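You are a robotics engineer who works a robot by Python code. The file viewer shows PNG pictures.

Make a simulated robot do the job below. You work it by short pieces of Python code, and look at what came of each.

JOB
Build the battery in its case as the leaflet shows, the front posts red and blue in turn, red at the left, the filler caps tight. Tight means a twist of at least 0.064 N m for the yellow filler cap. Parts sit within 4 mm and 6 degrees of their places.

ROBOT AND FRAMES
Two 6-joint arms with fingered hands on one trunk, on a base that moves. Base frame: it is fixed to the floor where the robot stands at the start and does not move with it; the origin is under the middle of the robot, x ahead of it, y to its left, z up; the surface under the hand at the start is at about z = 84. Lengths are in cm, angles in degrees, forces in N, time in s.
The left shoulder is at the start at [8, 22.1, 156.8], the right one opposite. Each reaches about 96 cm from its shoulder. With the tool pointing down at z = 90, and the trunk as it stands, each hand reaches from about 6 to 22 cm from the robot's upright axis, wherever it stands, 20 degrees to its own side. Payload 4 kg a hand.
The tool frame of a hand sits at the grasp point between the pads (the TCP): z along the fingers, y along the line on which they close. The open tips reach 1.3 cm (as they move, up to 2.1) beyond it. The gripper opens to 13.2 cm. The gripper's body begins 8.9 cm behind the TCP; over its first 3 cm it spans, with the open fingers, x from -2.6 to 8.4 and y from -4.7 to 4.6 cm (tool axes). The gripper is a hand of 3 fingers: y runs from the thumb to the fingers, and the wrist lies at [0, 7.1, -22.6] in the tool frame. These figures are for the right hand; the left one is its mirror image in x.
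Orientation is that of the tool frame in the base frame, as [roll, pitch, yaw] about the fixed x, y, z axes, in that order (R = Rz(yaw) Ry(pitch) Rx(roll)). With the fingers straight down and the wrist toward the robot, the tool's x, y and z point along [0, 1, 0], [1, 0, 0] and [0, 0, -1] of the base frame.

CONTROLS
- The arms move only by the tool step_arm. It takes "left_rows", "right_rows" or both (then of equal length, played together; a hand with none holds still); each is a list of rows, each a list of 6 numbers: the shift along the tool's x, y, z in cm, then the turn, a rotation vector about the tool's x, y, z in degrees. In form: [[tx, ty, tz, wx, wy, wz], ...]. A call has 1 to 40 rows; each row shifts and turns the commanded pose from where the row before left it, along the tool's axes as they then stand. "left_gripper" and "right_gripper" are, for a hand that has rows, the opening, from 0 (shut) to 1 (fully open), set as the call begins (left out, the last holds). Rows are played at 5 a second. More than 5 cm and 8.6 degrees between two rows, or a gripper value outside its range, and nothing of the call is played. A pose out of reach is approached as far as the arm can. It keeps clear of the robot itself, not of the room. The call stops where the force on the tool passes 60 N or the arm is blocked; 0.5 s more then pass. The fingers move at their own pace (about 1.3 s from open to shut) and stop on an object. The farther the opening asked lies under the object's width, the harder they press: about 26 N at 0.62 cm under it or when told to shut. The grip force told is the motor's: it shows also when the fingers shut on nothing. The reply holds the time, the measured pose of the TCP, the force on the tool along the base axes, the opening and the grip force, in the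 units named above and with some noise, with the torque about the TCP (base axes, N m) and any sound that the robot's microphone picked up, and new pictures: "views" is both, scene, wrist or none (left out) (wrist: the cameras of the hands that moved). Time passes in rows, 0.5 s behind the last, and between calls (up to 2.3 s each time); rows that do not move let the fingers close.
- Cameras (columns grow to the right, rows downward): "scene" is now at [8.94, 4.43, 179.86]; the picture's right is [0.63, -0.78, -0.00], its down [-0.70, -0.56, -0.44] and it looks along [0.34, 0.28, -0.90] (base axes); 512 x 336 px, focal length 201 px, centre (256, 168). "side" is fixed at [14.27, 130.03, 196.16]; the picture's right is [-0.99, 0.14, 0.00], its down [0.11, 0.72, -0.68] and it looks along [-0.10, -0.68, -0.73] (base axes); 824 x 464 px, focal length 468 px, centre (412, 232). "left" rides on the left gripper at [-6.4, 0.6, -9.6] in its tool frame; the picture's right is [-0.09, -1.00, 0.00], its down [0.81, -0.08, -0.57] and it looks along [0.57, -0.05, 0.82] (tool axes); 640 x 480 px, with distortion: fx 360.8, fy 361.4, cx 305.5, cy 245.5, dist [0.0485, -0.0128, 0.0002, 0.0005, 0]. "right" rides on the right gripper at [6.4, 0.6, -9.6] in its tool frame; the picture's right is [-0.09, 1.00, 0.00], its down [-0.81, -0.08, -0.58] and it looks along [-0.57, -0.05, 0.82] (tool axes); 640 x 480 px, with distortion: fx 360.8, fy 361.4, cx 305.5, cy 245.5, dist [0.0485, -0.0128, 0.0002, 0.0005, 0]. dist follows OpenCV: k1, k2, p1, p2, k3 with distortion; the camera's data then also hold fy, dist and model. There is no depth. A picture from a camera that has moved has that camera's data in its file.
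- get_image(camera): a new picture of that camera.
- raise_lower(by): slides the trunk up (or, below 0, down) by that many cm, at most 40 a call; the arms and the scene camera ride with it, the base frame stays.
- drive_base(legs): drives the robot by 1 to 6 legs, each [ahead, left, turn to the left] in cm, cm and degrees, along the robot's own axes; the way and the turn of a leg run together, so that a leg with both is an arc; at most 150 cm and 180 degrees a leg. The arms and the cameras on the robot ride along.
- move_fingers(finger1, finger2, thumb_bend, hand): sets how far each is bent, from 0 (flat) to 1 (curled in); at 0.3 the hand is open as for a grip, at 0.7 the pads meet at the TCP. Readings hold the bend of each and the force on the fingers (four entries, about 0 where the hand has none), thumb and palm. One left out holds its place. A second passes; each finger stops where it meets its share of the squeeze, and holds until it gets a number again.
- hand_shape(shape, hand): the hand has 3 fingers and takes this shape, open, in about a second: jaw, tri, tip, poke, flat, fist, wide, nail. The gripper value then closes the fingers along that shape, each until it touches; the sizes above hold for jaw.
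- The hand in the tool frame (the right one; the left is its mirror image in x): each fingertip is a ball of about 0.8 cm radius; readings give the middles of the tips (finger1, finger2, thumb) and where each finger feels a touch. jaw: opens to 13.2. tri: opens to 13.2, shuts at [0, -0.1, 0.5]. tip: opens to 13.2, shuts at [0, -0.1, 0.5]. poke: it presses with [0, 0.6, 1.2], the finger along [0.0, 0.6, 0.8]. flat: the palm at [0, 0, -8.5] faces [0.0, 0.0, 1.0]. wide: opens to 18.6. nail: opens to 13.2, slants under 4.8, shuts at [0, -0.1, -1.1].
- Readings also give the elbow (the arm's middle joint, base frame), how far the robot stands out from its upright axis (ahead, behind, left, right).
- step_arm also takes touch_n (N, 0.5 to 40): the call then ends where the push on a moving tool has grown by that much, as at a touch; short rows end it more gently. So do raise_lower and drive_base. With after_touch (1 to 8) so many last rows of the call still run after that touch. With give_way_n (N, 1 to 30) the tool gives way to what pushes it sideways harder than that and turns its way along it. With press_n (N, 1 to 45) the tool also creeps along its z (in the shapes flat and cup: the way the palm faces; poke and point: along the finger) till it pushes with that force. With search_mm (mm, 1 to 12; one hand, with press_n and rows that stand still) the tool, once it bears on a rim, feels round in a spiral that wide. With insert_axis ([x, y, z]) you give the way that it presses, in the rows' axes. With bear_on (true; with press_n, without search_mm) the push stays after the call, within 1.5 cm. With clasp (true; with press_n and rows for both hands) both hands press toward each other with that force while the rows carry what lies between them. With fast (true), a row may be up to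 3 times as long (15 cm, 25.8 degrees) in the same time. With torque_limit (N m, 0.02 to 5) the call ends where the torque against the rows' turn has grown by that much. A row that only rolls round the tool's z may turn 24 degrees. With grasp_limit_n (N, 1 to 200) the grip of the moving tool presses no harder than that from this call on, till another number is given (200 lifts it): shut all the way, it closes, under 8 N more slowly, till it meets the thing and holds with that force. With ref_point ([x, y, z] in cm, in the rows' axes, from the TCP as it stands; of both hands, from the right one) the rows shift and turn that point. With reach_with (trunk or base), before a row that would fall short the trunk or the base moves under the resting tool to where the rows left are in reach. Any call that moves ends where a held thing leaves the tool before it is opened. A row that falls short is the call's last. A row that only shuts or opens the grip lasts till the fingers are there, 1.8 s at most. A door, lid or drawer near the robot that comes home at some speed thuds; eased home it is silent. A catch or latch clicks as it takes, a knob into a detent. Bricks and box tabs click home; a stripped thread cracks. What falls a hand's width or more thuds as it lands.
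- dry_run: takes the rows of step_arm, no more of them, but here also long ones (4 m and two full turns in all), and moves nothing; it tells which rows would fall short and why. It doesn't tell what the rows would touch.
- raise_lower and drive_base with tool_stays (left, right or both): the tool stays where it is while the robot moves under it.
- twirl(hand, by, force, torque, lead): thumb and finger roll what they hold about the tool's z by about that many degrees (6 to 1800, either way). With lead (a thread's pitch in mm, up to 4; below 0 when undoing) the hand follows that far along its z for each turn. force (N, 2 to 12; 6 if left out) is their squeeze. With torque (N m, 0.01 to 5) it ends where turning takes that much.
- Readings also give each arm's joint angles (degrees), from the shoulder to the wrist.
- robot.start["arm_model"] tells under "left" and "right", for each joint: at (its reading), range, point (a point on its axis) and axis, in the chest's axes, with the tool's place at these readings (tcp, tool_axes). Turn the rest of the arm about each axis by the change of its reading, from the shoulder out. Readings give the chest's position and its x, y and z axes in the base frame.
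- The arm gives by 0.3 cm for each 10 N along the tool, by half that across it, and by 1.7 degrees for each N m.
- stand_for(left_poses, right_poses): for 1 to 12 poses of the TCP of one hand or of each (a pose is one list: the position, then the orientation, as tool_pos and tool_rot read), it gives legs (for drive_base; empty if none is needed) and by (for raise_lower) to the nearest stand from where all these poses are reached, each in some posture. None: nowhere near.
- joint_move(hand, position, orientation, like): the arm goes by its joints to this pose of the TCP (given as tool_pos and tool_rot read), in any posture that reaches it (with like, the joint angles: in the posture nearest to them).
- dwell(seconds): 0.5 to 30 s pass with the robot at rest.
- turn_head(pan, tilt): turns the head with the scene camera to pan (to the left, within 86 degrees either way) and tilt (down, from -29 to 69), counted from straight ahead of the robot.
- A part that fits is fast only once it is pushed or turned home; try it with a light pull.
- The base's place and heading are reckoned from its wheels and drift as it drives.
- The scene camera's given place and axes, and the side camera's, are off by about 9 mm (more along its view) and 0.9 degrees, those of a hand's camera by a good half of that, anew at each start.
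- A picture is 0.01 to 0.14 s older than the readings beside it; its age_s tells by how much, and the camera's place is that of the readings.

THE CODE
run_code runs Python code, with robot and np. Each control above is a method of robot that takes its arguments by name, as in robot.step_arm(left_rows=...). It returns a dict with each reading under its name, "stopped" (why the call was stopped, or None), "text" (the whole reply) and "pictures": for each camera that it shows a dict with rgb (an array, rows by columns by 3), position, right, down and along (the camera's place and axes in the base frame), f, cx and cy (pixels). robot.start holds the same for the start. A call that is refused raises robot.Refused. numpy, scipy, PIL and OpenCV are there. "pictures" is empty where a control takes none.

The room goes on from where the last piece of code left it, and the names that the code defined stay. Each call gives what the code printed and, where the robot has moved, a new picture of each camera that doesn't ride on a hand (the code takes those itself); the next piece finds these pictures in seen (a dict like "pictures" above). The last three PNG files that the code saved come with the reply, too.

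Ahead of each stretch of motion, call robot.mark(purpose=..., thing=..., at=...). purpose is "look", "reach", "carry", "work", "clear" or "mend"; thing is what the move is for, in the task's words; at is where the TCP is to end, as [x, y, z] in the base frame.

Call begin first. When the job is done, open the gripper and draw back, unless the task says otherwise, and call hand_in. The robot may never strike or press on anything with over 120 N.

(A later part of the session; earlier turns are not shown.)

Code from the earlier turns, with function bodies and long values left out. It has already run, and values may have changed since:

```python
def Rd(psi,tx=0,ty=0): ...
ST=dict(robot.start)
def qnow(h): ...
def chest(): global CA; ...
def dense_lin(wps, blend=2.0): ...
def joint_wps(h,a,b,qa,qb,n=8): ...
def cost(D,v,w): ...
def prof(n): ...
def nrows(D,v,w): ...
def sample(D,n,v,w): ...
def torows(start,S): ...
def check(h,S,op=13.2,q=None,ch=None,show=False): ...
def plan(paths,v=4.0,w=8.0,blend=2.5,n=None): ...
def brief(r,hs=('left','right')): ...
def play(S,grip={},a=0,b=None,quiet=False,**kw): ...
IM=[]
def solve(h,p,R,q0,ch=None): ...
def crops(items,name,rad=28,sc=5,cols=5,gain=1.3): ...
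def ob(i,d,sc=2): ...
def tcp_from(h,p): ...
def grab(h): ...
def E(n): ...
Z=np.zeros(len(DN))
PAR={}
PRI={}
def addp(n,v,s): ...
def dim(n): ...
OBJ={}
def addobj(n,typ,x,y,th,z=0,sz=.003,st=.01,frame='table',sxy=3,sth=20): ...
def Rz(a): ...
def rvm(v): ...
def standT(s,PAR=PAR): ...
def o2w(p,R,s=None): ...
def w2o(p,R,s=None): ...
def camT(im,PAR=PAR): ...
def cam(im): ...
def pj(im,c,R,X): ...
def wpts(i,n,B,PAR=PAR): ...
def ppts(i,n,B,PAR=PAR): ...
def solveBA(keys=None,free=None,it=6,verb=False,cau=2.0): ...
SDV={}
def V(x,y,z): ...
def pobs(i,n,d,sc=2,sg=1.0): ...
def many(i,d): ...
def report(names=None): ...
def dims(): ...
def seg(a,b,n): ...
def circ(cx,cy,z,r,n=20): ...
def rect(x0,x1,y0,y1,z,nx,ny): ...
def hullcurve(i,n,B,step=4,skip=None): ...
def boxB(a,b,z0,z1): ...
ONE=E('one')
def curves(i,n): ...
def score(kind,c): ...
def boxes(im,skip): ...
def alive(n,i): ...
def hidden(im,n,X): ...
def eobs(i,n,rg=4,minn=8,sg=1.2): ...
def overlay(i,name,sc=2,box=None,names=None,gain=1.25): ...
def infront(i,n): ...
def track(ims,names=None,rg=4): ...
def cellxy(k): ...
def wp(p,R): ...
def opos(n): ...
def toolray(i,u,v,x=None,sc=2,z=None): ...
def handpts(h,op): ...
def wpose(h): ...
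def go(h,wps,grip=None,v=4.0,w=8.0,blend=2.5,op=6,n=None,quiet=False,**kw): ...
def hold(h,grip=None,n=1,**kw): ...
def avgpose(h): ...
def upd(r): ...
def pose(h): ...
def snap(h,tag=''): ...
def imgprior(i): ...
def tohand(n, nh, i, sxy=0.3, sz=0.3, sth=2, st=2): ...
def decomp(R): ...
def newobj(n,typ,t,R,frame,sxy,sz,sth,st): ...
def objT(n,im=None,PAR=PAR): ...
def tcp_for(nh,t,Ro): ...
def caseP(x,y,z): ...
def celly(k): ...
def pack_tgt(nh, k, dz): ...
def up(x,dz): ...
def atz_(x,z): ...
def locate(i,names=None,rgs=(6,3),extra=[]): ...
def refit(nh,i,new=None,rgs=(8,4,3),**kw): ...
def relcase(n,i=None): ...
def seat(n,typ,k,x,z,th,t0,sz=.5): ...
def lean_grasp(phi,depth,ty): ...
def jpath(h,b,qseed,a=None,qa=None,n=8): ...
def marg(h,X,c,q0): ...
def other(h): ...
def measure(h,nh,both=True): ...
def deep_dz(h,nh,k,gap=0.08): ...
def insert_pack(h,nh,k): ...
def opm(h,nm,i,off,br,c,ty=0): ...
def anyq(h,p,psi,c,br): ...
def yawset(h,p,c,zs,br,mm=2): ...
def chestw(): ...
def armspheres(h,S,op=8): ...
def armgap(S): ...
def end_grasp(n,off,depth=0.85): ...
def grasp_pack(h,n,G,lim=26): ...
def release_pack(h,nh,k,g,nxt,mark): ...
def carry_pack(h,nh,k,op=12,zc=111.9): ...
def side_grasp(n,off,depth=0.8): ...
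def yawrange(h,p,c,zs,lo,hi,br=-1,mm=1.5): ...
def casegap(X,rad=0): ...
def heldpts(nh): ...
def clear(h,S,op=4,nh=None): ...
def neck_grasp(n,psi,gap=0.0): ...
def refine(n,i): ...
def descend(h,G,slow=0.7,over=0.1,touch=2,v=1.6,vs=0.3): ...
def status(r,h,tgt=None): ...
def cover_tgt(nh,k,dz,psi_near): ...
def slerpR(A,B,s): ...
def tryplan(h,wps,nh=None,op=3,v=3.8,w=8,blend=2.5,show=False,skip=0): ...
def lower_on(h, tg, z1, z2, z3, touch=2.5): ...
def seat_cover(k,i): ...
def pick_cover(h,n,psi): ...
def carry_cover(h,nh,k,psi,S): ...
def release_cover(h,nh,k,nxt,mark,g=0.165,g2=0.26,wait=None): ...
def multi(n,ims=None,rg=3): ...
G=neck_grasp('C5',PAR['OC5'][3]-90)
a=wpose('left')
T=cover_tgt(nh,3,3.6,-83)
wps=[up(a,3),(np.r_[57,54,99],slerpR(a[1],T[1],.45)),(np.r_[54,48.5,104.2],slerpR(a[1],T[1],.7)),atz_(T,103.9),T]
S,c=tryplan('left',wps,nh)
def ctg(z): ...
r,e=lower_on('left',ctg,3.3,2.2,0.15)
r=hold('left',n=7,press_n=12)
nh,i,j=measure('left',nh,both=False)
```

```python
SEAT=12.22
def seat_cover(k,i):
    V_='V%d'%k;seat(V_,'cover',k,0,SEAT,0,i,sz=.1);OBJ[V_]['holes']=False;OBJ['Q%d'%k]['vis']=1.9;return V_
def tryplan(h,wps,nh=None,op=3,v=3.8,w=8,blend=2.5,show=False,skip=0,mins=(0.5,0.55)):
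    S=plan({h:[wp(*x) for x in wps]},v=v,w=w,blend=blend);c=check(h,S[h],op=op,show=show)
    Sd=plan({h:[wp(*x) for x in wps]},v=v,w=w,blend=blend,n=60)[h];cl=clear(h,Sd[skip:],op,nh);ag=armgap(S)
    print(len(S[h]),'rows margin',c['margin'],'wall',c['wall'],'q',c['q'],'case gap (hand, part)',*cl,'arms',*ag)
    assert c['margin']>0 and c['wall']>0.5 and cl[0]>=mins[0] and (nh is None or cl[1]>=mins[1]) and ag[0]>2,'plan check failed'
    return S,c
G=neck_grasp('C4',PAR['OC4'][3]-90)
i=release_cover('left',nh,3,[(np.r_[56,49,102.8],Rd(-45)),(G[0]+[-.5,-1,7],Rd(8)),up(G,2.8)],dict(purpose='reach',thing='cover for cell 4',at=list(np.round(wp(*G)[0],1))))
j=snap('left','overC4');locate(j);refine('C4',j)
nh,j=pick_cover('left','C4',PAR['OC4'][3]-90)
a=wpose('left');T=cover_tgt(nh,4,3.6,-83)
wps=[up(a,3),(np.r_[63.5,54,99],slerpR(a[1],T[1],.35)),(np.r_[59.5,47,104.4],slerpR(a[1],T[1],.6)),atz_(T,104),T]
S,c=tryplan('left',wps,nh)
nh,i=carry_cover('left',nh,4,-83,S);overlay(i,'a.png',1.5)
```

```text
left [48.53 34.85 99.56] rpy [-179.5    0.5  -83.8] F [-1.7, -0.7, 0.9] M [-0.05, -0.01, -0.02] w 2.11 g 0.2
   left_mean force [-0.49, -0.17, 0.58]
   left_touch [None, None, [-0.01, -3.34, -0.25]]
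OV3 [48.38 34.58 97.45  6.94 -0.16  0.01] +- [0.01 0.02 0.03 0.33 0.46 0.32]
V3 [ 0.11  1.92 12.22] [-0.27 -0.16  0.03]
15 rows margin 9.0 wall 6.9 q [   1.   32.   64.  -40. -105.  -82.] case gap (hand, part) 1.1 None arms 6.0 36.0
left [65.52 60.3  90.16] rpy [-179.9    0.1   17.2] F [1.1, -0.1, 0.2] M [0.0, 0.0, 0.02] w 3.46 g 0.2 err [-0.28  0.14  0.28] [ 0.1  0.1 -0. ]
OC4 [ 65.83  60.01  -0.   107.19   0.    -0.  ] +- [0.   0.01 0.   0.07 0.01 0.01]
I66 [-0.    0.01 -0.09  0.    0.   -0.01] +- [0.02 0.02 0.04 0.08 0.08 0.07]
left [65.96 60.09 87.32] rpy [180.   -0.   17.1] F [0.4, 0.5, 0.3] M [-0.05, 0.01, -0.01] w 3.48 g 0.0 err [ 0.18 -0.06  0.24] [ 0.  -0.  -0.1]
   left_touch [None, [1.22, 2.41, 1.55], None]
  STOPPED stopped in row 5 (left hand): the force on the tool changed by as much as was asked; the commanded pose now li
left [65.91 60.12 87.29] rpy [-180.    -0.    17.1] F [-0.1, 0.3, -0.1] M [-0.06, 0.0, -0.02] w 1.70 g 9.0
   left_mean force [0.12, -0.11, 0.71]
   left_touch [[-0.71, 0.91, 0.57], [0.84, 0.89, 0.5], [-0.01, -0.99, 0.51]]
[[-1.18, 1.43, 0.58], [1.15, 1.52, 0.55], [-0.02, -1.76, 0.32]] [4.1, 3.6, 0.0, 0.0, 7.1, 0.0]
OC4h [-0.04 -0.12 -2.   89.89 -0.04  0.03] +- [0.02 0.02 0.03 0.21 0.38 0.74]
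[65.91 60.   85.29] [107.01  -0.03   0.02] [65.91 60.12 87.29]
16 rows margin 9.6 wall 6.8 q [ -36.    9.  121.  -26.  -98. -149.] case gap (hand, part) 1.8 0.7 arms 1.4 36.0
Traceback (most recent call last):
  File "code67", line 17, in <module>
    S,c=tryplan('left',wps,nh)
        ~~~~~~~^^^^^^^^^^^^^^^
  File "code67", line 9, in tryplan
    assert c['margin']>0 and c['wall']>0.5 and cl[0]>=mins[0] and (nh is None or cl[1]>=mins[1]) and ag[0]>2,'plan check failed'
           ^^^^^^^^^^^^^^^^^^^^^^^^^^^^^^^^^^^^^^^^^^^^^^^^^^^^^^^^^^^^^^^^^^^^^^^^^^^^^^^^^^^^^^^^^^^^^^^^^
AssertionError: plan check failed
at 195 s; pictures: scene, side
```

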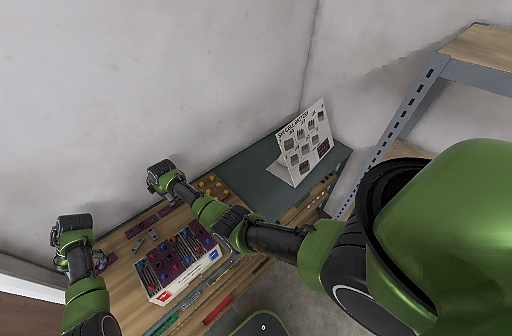

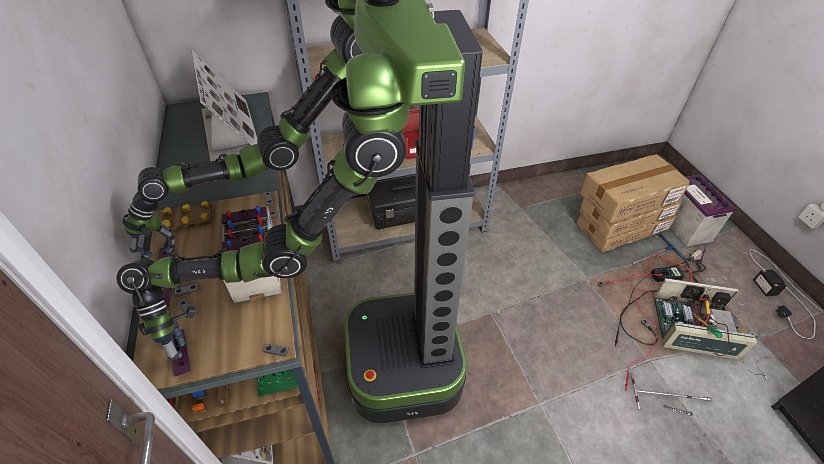

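```python
nhL=nh
robot.mark(purpose='reach',thing='cover for cell 1',at=list(np.round(wp(*neck_grasp('C1',-63))[0],1)))
nhR,j=pick_cover('right','C1',-63);overlay(j,'b.png',1.5)
b=wpose('right')
wr=[(b[0]+[-.6,-.3,3],b[1]),(np.r_[66,17,102],Rd(-40))]
S=plan({'left':[wp(*x) for x in wps],'right':[wp(*x) for x in wr]},v=3.8,blend=2.5)
n=len(S['left']);Sr=plan({'right':[wp(*x) for x in wr]},n=9)['right'];S['right']=Sr+[Sr[-1]]*(n-9)
c=check('right',S['right'],op=3);g=armgap(S);print(c,g,clear('right',S['right'],3,nhR))
assert c['margin']>0 and g[0]>3
robot.mark(purpose='carry',thing='covers for cells 4 and 1',at=list(np.round(wp(*cover_tgt(nhL,4,0.2,-83))[0],1)))
r=play(S)
OBJ[nhR]['ref']=snap('right','wait');locate(OBJ[nhR]['ref'])
nh,i,j=measure('left',nhL,both=False);print(celly(4));overlay(i,'a.png',1.5)
```

```text
right [76.24 28.04 87.2 ] rpy [-179.9   -0.1  -63. ] F [1.2, -0.5, 0.9] M [-0.06, 0.01, -0.01] w 3.43 g 0.1 err [-0.02  0.05  0.11] [-0.1 -0.2 -0. ]
   right_touch [[1.42, 2.42, 1.37], None, None]
  STOPPED stopped in row 7 (right hand): the force on the tool changed by as much as was asked; the commanded pose now l
right [76.19 28.02 87.32] rpy [-179.9   -0.1  -63. ] F [-1.3, 0.1, 1.5] M [0.03, 0.07, -0.01] w 1.61 g 7.9
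   right_mean force [-0.39, -0.55, 1.71]
   right_touch [None, [-0.99, 0.94, 1.09], [-0.18, -1.57, 0.95]]
[[1.17, 1.63, 0.53], [-1.25, 1.15, 0.39], [-0.03, -1.93, 0.38]] [0.1, 2.4, 0.1, 0.0, 0.7, 0.0]
OC1h [  0.1   -0.09  -2.03 162.53  -0.46   0.04] +- [0.02 0.01 0.03 0.14 0.66 0.37]
[76.09 27.87 85.25] [99.58 -0.2   0.24] [76.12 28.   87.28]
{'margin': np.float64(6.7), 'dq': np.float64(9.2), 'zmin': np.float64(87.1), 'wall': np.float64(2.3), 'q': array([ -4.,  25.,  96.,  27., -91., 142.])} (np.float64(9.9), np.float64(28.6)) (np.float64(8.2), np.float64(4.3))
left pos [48.47, 30.49, 102.58] rot [179.8, -0.1, -82.6] F [-0.3, -1.0, -0.7] M [-0.02, -0.03, -0.01] w 1.55 g 9.0 q [ -36.    9.  121.  -26.  -98. -148.]
right pos [65.94, 16.84, 101.98] rot [179.8, 0.0, -40.1] F [-0.6, 0.3, -0.7] M [0.02, -0.01, -0.02] w 1.57 g 9.4 q [ -4.  25.  96.  27. -91. 142.]
OC4h_13 [-0.03 -0.24 -2.02 90.53 -0.87 -0.14] +- [0.02 0.04 0.02 0.31 0.71 0.79]
in case: [-0.27 -2.04 15.39] [ 0.74 -0.19  1.24] tips [[-1.18, 1.32, 0.56], [1.08, 1.38, 0.47], [0.02, -1.66, 0.38]]
-1.9951947148568645
at 204 s; pictures: scene, side, b.png, a.png
```

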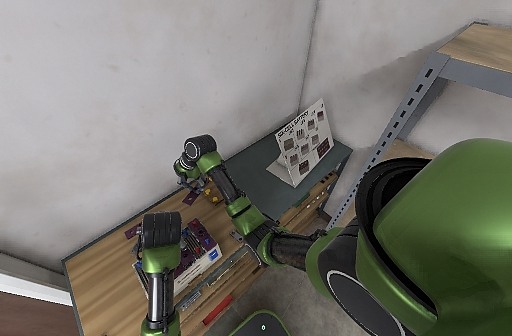

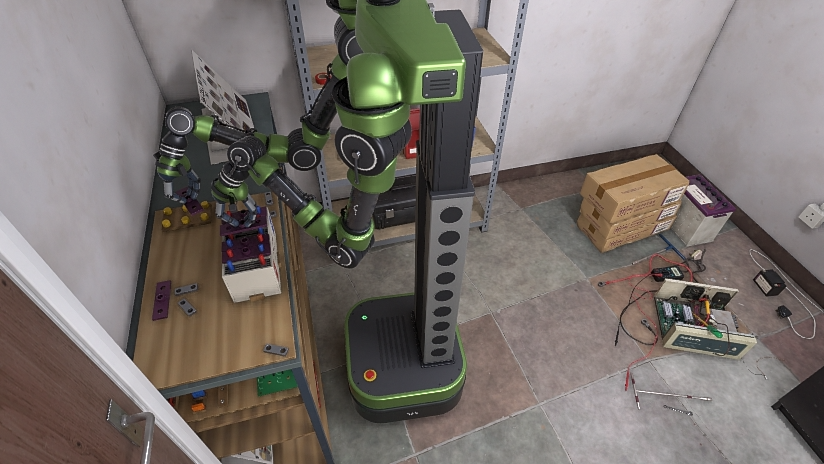

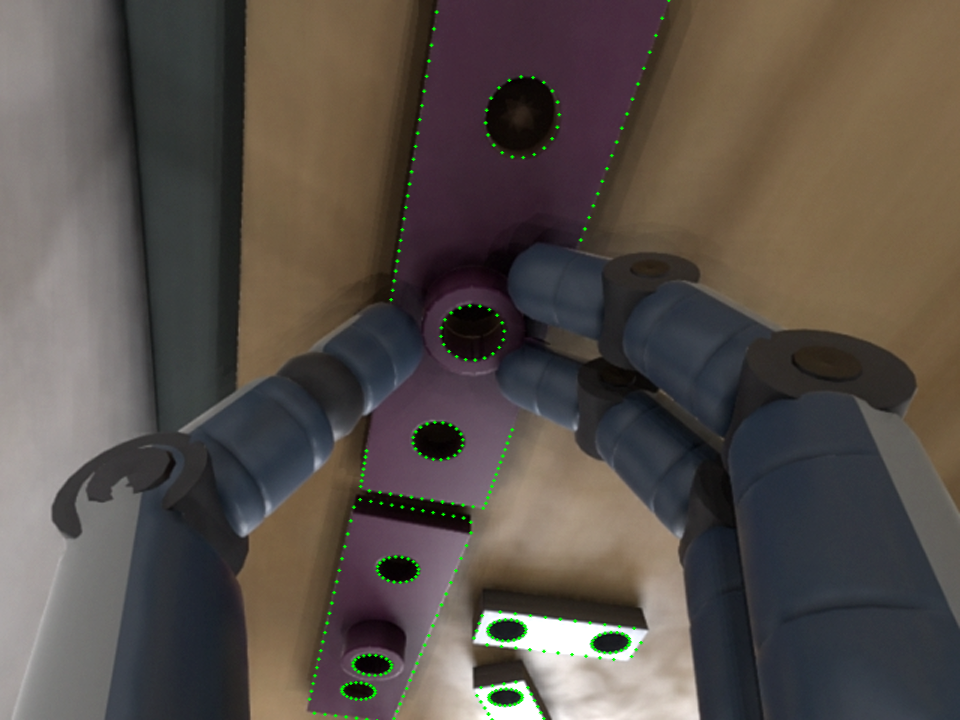

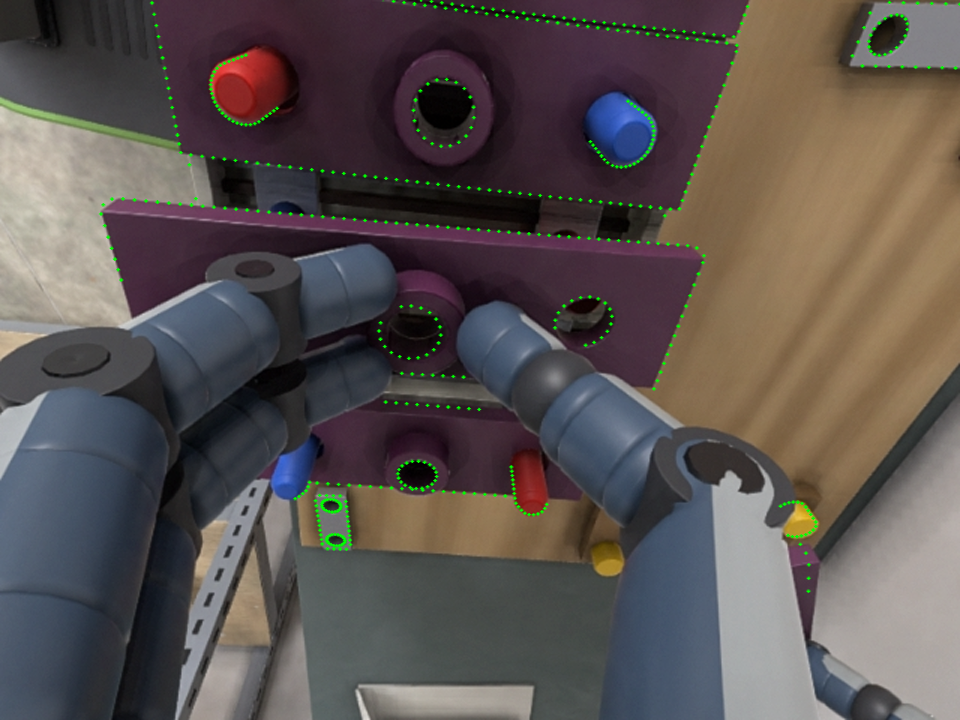

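```python
def bright(i,name,box,sc=5,gam=.6,names=None):
    im=IM[i];keep=im['rgb'];im['rgb']=(255*(keep/255)**gam).astype('uint8');overlay(i,name,sc,box,names,gain=1);im['rgb']=keep
bright(i,'a.png',(50,110,490,290),3)
bright(63,'b.png',(50,110,490,290),3)
k=OBJ[nhR]['ref'];nhR=refit(nhR,k,'C1h_w');bright(k,'c.png',(0,0,640,480),1.5)
```

```text
OC1h_w [ -0.01  -0.04  -1.99 160.76  -0.17   0.97] +- [0.04 0.01 0.03 0.14 0.66 0.4 ]
at 204 s; pictures: a.png, b.png, c.png
```

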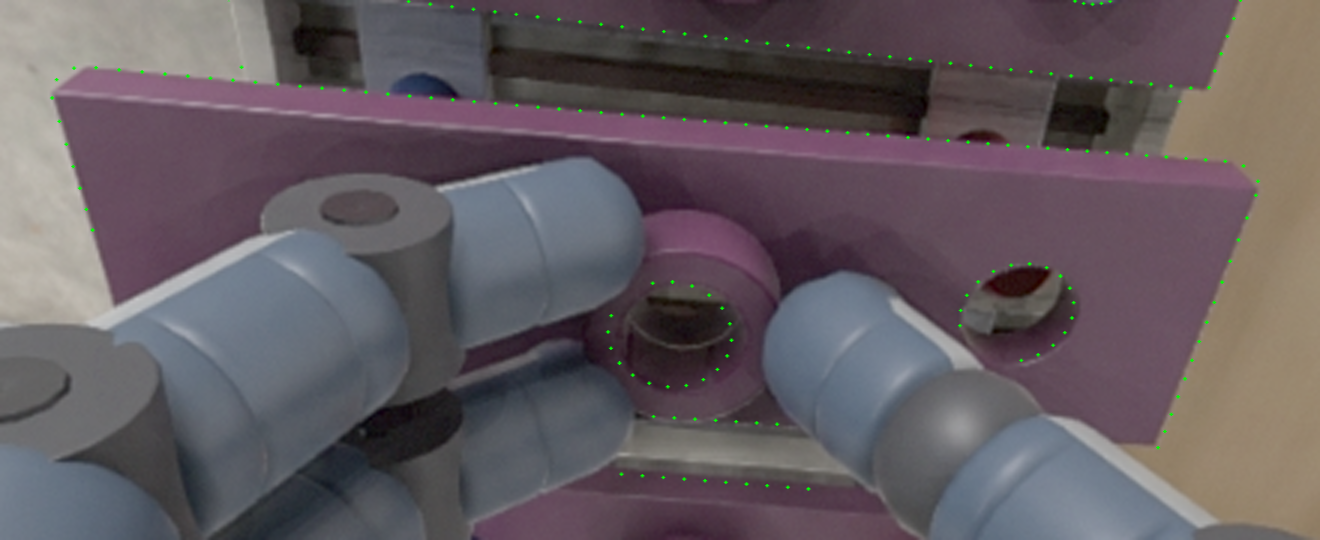

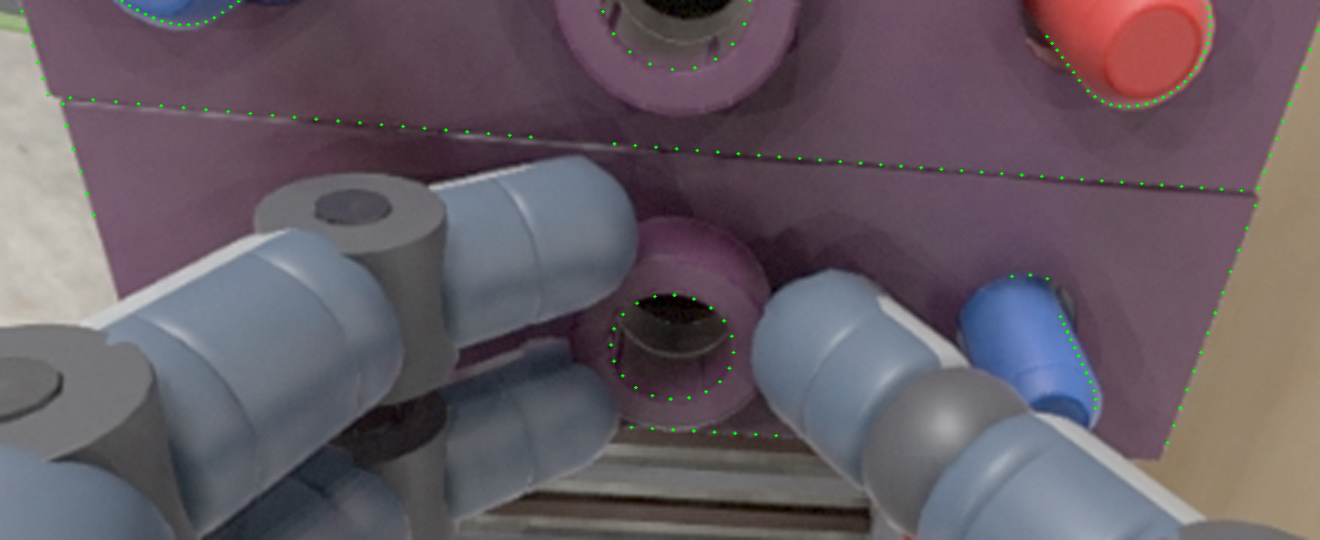

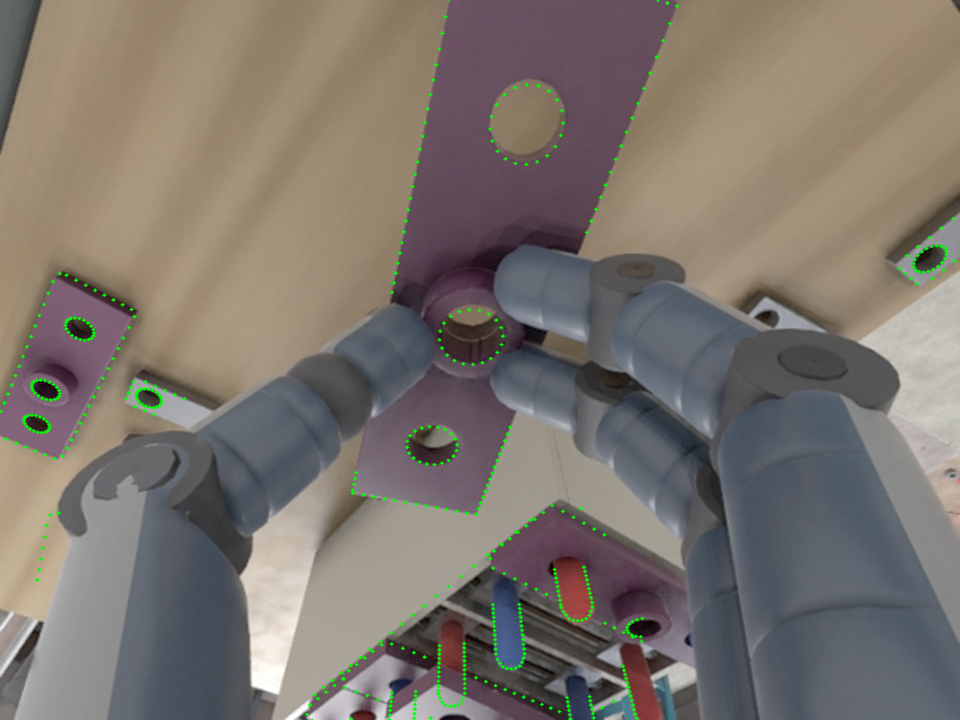

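```python
_curves=curves
def curves(i,n):
    out=_curves(i,n);o=OBJ[n]
    if o['frame']=='tool' and o['typ'] in('cover','link'):
        out=[(c,'any' if k in('dark','bright') else k) for c,k in out]
        if o['typ']=='cover': out.append((circ(Z,Z,E('vnh'),ONE*1.1,24),'any'))
    return out
def neckfit(nh,i):
    tp=IM[i]['tips'];y=-((tp[2,1]+1.77)+(tp[:2,1].mean()-1.3))/2
    PRI['O'+nh][0][1]=y;PRI['O'+nh][1][1]=.04;PAR['O'+nh][1]=y;PRI['O'+nh][1][4:]=2.0
    solveBA([('e',i,nh)],['O'+nh],it=1)
    return refit(nh,i,rgs=(6,4,3))
neckfit(nh,i);print(*relcase(nh,i));bright(i,'a.png',(50,110,490,290),3)
```

```text
OC4h_13 [-0.03 -0.12 -2.02 89.57 -3.28  0.03] +- [0.02 0.02 0.03 0.24 0.48 0.96]
[-0.15 -2.04 15.39] [-0.21 -0.03  3.66]
at 204 s; pictures: a.png
```

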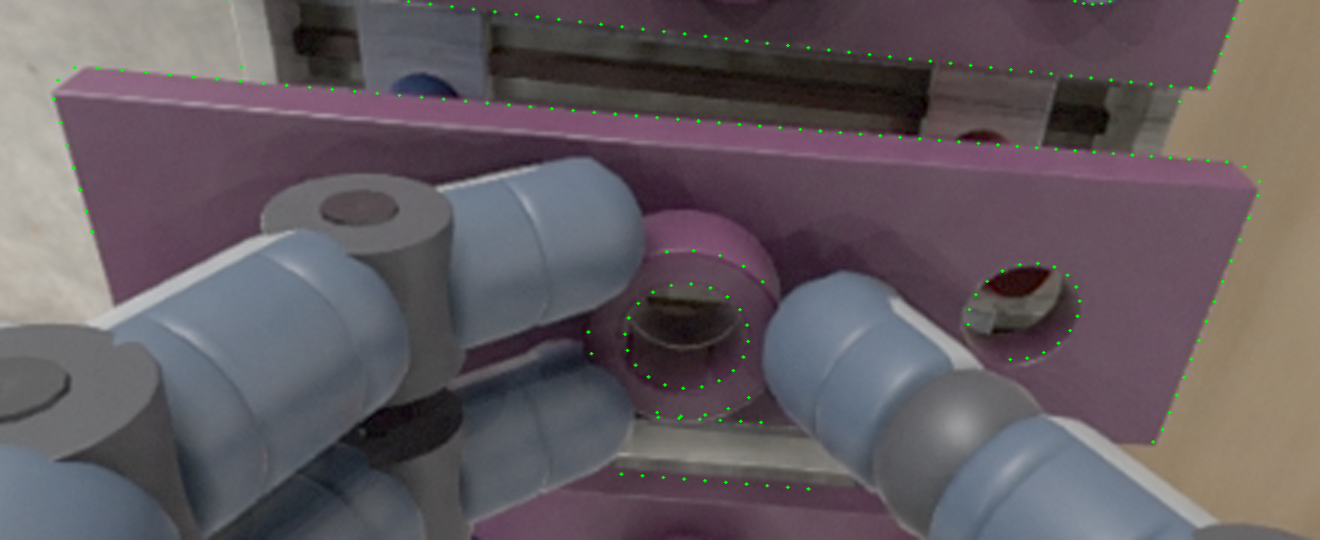

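```python
PAR['O'+nh][4]=-2.8;PAR['O'+nh][1]=-.14
r,e=lower_on('left',lambda z:cover_tgt(nh,4,z,-83),3.25,2.2,0.28)
nh,i,j=measure('left',nh,both=False);overlay(i,'a.png',1.5)
assert e<0.4
G=neck_grasp('C2',-19)
i=release_cover('left',nh,4,[(np.r_[61,37,102.5],Rd(-55)),(G[0]+[-1,0,7],Rd(-25)),up(G,2.8)],dict(purpose='reach',thing='cover for cell 5',at=list(np.round(wp(*G)[0],1))))
j=snap('left','overC2');locate(j);refine('C2',j);overlay(j,'b.png',1.5)
print(check('left',[wp(*G)]))
```

```text
left [48.86 30.74 99.54] rpy [-176.7    0.2  -82.6] F [-0.4, 0.1, 0.1] M [0.01, 0.0, 0.0] w 1.51 g 8.7 err [ 0.06  0.07 -0.01] [ 0.3 -0.5 -0.2]
   left_touch [[-0.79, 0.92, 0.59], [0.83, 0.91, 0.52], [0.12, -1.08, 0.55]]
OC4h_14 [ 0.04 -0.18 -2.05 89.57 -4.3  -0.2 ] +- [0.02 0.02 0.02 0.36 0.35 0.65]
in case: [ 0.09 -2.   12.32] [-0.16  0.09  1.19] tips [[-1.2, 1.43, 0.47], [1.08, 1.38, 0.47], [0.02, -1.66, 0.38]]
left [48.94 30.79 99.62] rpy [-176.6    0.2  -82.6] F [0.2, 0.1, -0.4] M [0.03, 0.0, -0.02] w 2.07 g 0.1
   left_mean force [-0.17, -0.26, -0.18]
OV4 [48.83 30.69 97.46  7.33 -0.12  0.04] +- [0.01 0.02 0.03 0.34 0.48 0.32]
V4 [ 0.06 -1.99 12.24] [ 0.12 -0.11  0.06]
11 rows margin 17.0 wall 3.6 q [-15.  46.  40. -40. -84. -90.] case gap (hand, part) 1.2 None arms 8.2 28.5
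left [74.08 42.15 89.94] rpy [179.6  -0.1 -19. ] F [0.5, 0.7, -0.7] M [0.01, 0.02, -0.03] w 3.42 g 0.0 err [-0.06 -0.08  0.05] [-0.4  0.  -0. ]
OC2 [74.08 42.09 -0.   96.92  0.   -0.  ] +- [0.   0.01 0.   0.07 0.01 0.01]
I73 [-0.03 -0.05 -0.06  0.    0.   -0.01] +- [0.01 0.01 0.03 0.08 0.08 0.07]
{'margin': np.float64(27.4), 'dq': np.float64(12.1), 'zmin': np.float64(85.8), 'wall': np.float64(3.6), 'q': array([-16.,  49.,  29., -41., -78., -85.])}
at 212 s; pictures: scene, side, a.png, b.png
```

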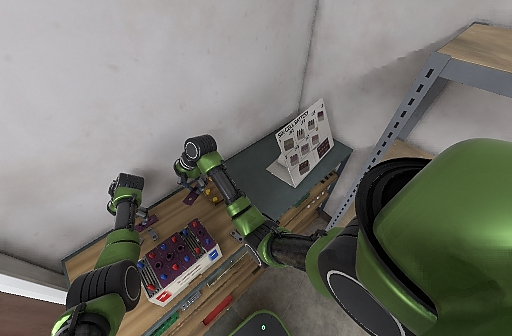

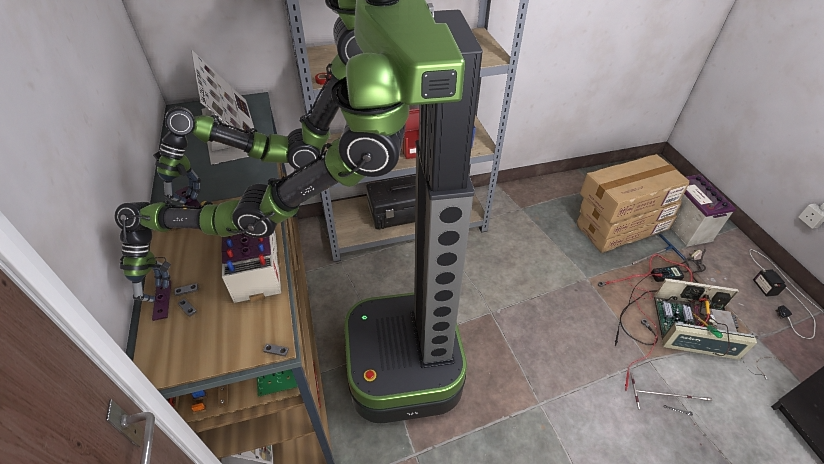

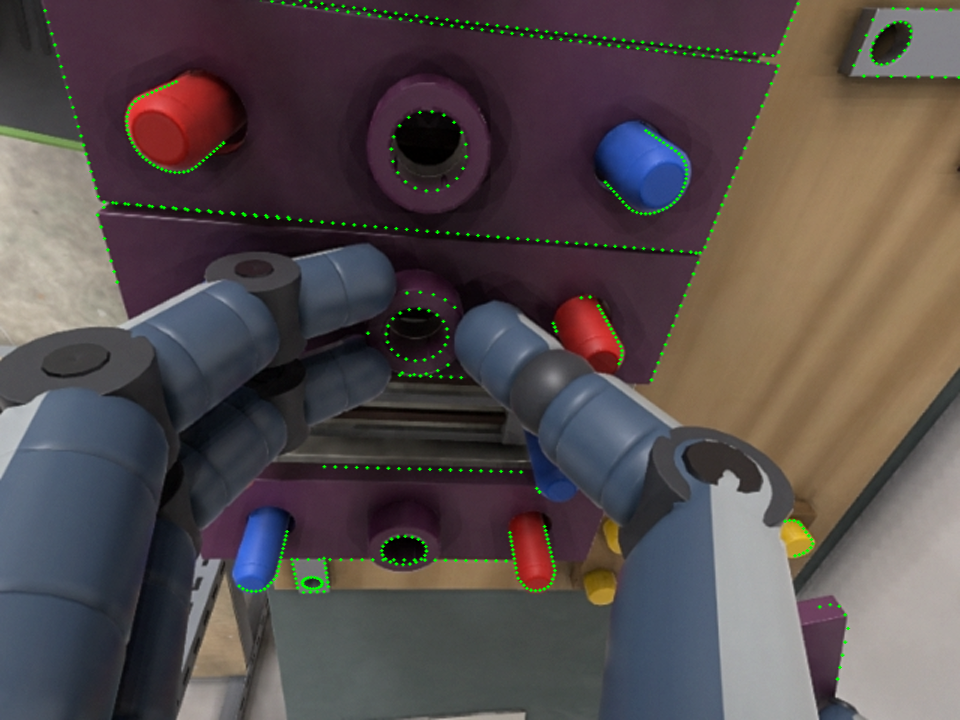

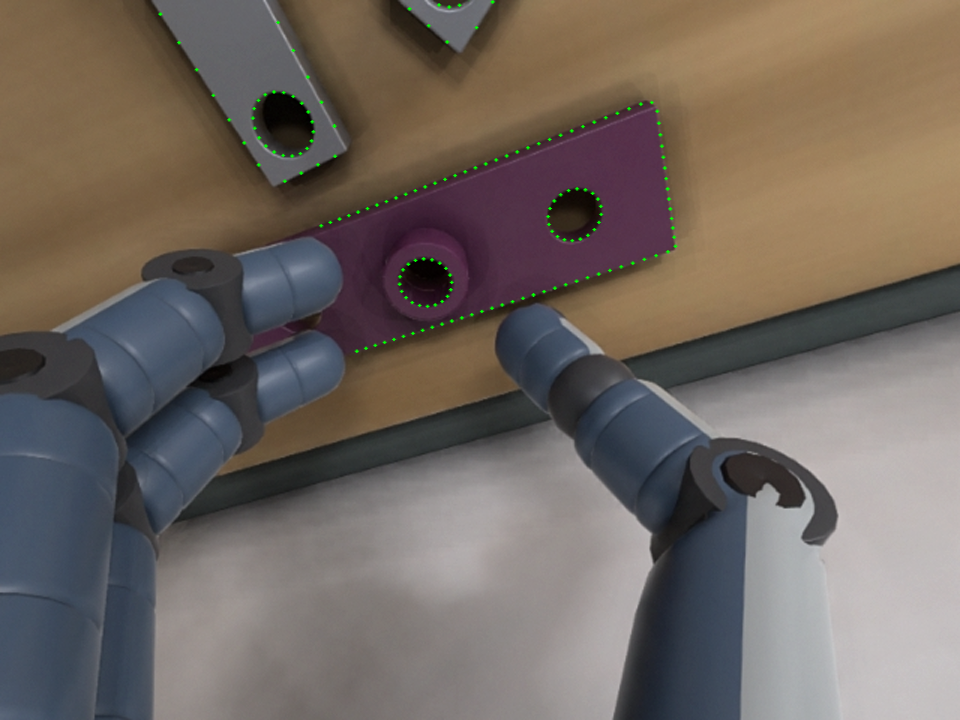

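```python
nh,j=pick_cover('left','C2',-19)
a=wpose('left');T=cover_tgt(nh,5,3.6,-108)
wps=[(a[0]+[-.3,0,3],a[1]),(np.r_[67,38,100],slerpR(a[1],T[1],.4)),(np.r_[62,34.5,104.3],slerpR(a[1],T[1],.62)),atz_(T,104),T]
S,c=tryplan('left',wps,nh)
nh,i=carry_cover('left',nh,5,-108,S);neckfit(nh,i);print(*relcase(nh,i));bright(i,'a.png',(0,0,640,480),2)
```

```text
left [74.31 42.13 87.28] rpy [-179.8    0.3  -19. ] F [0.0, 0.8, 0.3] M [0.01, 0.0, 0.04] w 3.45 g 0.0 err [ 0.18 -0.11  0.2 ] [ 0.3  0.2 -0. ]
  STOPPED stopped in row 5 (left hand): the force on the tool changed by as much as was asked; the commanded pose now li
left [74.24 42.32 87.3 ] rpy [-179.8    0.3  -19. ] F [-0.5, 0.2, 0.8] M [0.0, 0.03, 0.02] w 1.45 g 8.7
   left_mean force [0.04, 0.11, 0.15]
   left_touch [[-0.85, 1.0, 0.51], [0.75, 1.08, 0.48], [-0.01, -0.85, 0.55]]
[[-1.23, 1.53, 0.51], [1.26, 1.45, 0.51], [0.03, -1.44, 0.33]] [4.4, 3.9, 0.0, 0.0, 7.9, 0.0]
OC2h [ -0.08  -0.27  -1.98 115.28   0.33  -0.8 ] +- [0.02 0.02 0.04 0.32 0.54 0.63]
[73.99 42.03 85.25] [96.27  0.34 -0.66] [74.16 42.25 87.23]
14 rows margin 5.4 wall 3.7 q [ -37.   12.  119.  -12.  -92. -167.] case gap (hand, part) 1.7 0.7 arms 7.1 28.5
left [ 49.48  26.59 102.82] rpy [ 179.8    0.7 -108.1] F [-0.1, 1.0, -1.1] M [-0.03, -0.02, -0.02] w 1.21 g 8.9 err [-0.01  0.05  0.  ] [-0.1 -0.1  0. ]
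   left_touch [[-0.71, 0.99, 0.46], [0.69, 0.92, 0.47], [-0.03, -0.85, 0.57]]
OC2h_15 [ -0.06  -0.39  -2.01 115.56  -1.82  -1.08] +- [0.02 0.02 0.04 0.37 0.71 0.79]
in case: [-0.15 -5.89 15.61] [0.3  0.6  2.12] tips [[-1.18, 1.39, 0.5], [1.26, 1.45, 0.51], [-0.02, -1.51, 0.44]]
-5.985584144570593 [4.8, 3.4, 0.0, 0.0, 7.0, 0.1]
OC2h_15 [ -0.11  -0.28  -2.   115.53  -2.82  -0.37] +- [0.03 0.02 0.04 0.42 0.82 1.14]
[-0.03 -5.89 15.62] [0.28 1.67 2.71]
at 220 s; pictures: scene, side, a.png
```

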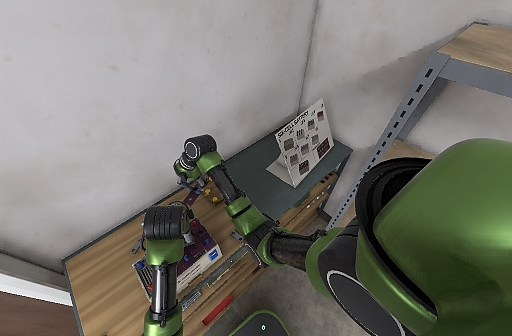

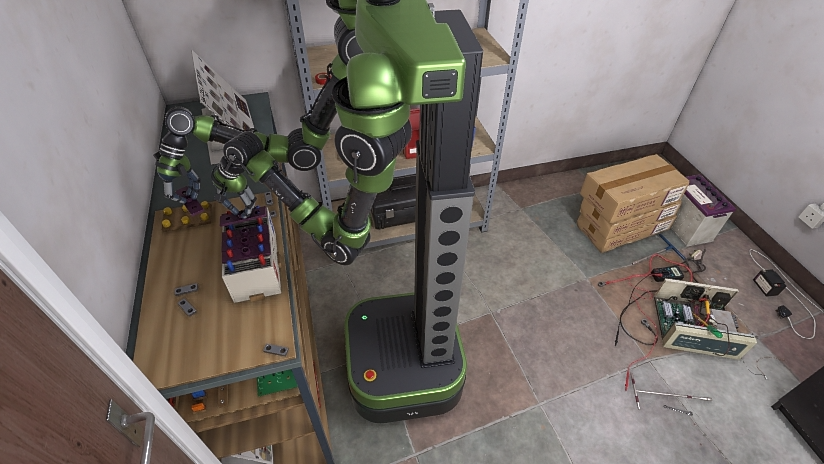

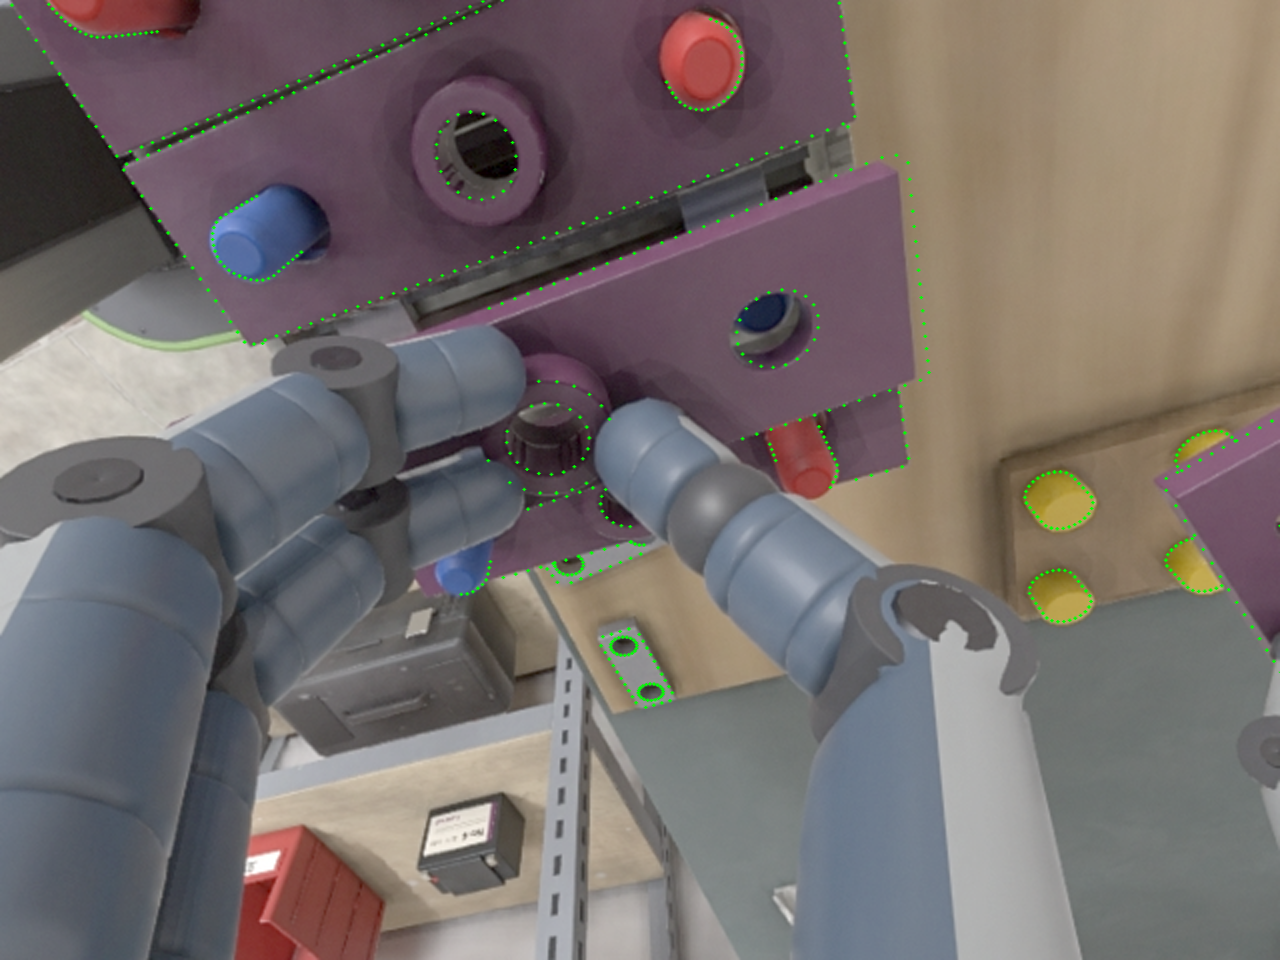

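```python
PRI['O'+nh][1][4:]=5;PRI['O'+nh][1][2]=.1
PAR['O'+nh][4]=-5.5;PAR['O'+nh][5]=-1.5
for rg in (12,8,5,3): eobs(i,nh,rg);solveBA([('e',i,nh)],['O'+nh],it=4,cau=6 if rg>5 else 2)
report(['O'+nh]);print(*relcase(nh,i));bright(i,'a.png',(150,60,490,290),4)
```

```text
OC2h_15 [ -0.04  -0.31  -2.   114.7   -5.5   -3.05] +- [0.03 0.02 0.07 0.43 0.82 1.06]
[-0.09 -5.95 15.62] [-0.53  0.39  6.29]
at 220 s; pictures: a.png
```

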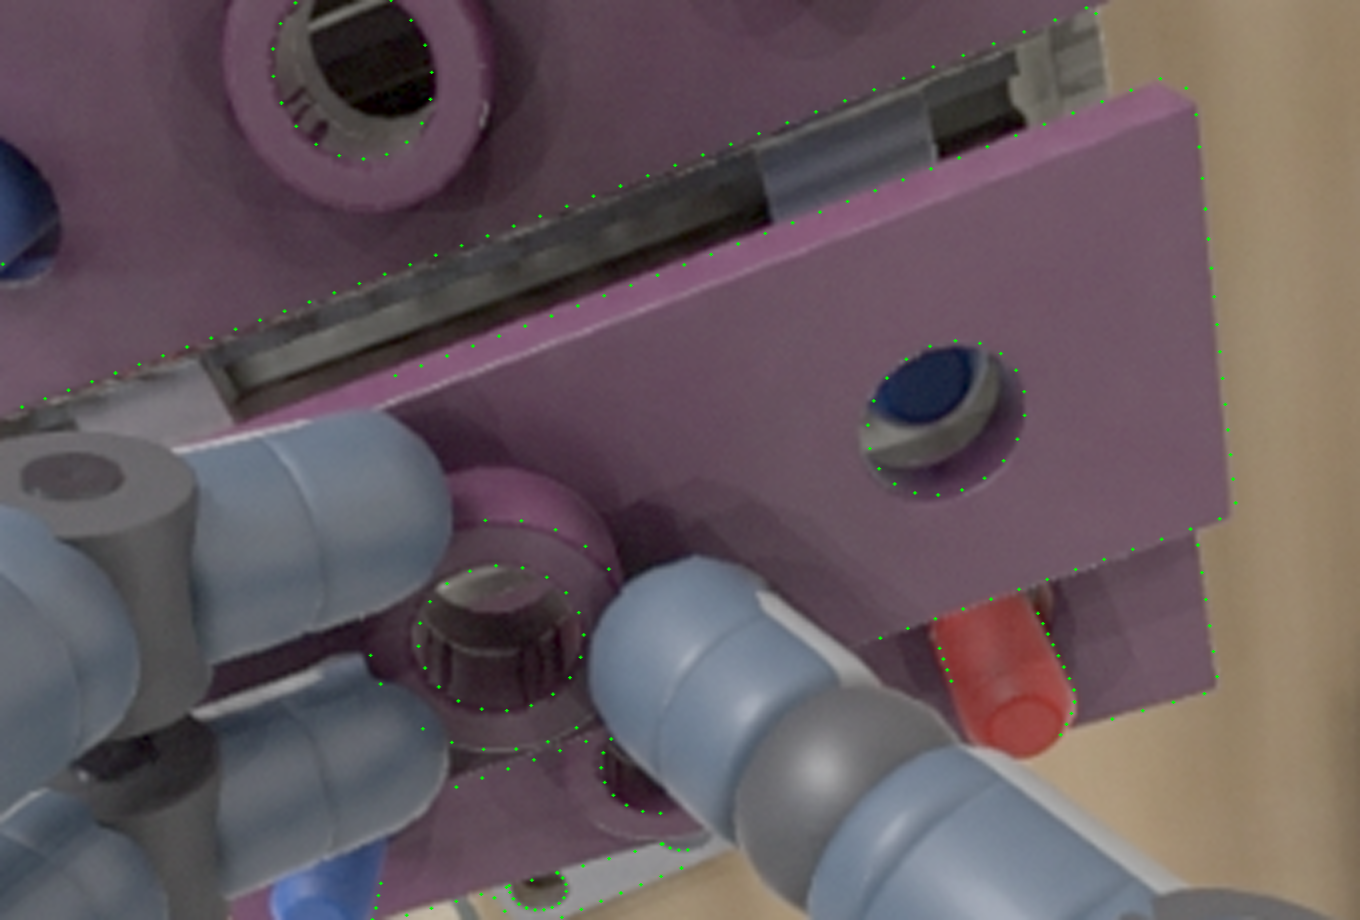

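```python
PAR['O'+nh][3]=115.3;PAR['O'+nh][4:]*=.85
tg=lambda z:cover_tgt(nh,5,z,-108)
print(check('left',[wp(*tg(3.4)),wp(*tg(1.2))]))
S=plan({'left':[wp(*tg(3.4))]},w=3)
r,e=lower_on('left',tg,3.4,2.2,1.25)
i=snap('left');locate(i);OBJ[nh]['ref']=i;PRI['O'+nh][0][:]=PAR['O'+nh];refit(nh,i,rgs=(8,5,3));print(*relcase(nh,i),ST['left_finger forces']);bright(i,'a.png',(0,0,640,480),2)
```

```text
{'margin': np.float64(5.9), 'dq': np.float64(4.4), 'zmin': np.float64(98.5), 'wall': np.float64(27.5), 'q': array([ -39.,    7.,  119.,  -16.,  -84., -165.])}
left [ 49.46  26.62 101.03] rpy [-175.1    2.4 -107.9] F [-0.5, 0.1, -0.1] M [0.01, 0.03, -0.01] w 0.69 g 9.1 err [0.11 0.05 0.53] [-0.3 -0.2  0.1]
  STOPPED stopped in row 7 (left hand): the force on the tool changed by as much as was asked; the commanded pose now li
Traceback (most recent call last):
  File "code74", line 7, in <module>
    i=snap('left');locate(i);OBJ[nh]['ref']=i;PRI['O'+nh][0][:]=PAR['O'+nh];refit(nh,i,rgs=(8,5,3));print(*relcase(nh,i),ST['left_finger forces']);bright(i,'a.png',(0,0,640,480),2)
                                                                            ~~~~~^^^^^^^^^^^^^^^^^^
  File "code26", line 13, in refit
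    for rg in rgs: eobs(i,nh,rg);solveBA([('e',i,nh)],['O'+nh],it=3)
                                 ~~~~~~~^^^^^^^^^^^^^^^^^^^^^^^^^^^^
  File "code17", line 48, in solveBA
    names=sorted({d for k in keys for d in deps(BL_[k])}); off={};N=0
                                                ~~~^^^
KeyError: ('e', 76, 'C2h_15')
at 222 s; pictures: scene, side
```

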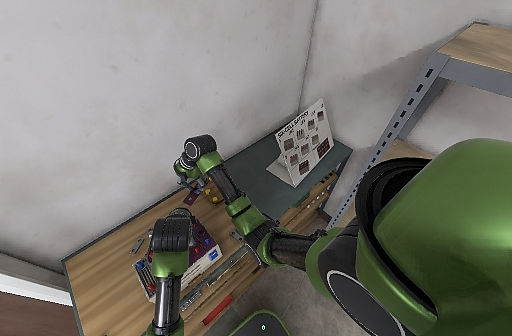

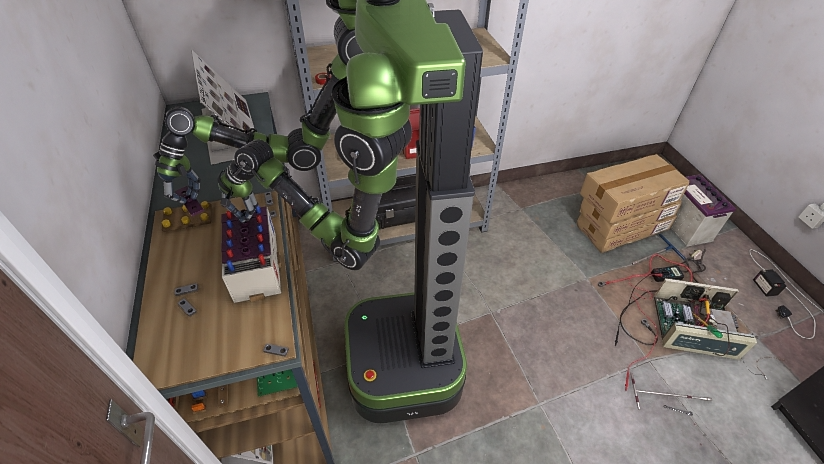

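```python
OBJ[nh]['t1']=i
V_=seat_cover(5,i);locate(i,[n for n in OBJ if n!=V_])
bright(i,'a.png',(0,0,640,480),2);print(ST['left_fingertips'],r['text'][-300:])
k=snap('right');locate(k);bright(k,'b.png',(150,280,520,480),3.5)
```

```text
[[-1.18, 0.58, 0.25], [1.18, 0.59, 0.17], [0.01, -0.51, 0.1]] .88, 29.65, 142.45]
chest axes: [[0.9999, 0.0102, -0.0029], [-0.0102, 0.9999, 0.0005], [0.003, -0.0005, 1.0]]
head pan, tilt: [-34.9, 48.0]
stopped in row 7 (left hand): the force on the tool changed by as much as was asked; the commanded pose now lies on the row's line, as far along as the tool got
at 222 s; pictures: a.png, b.png
```

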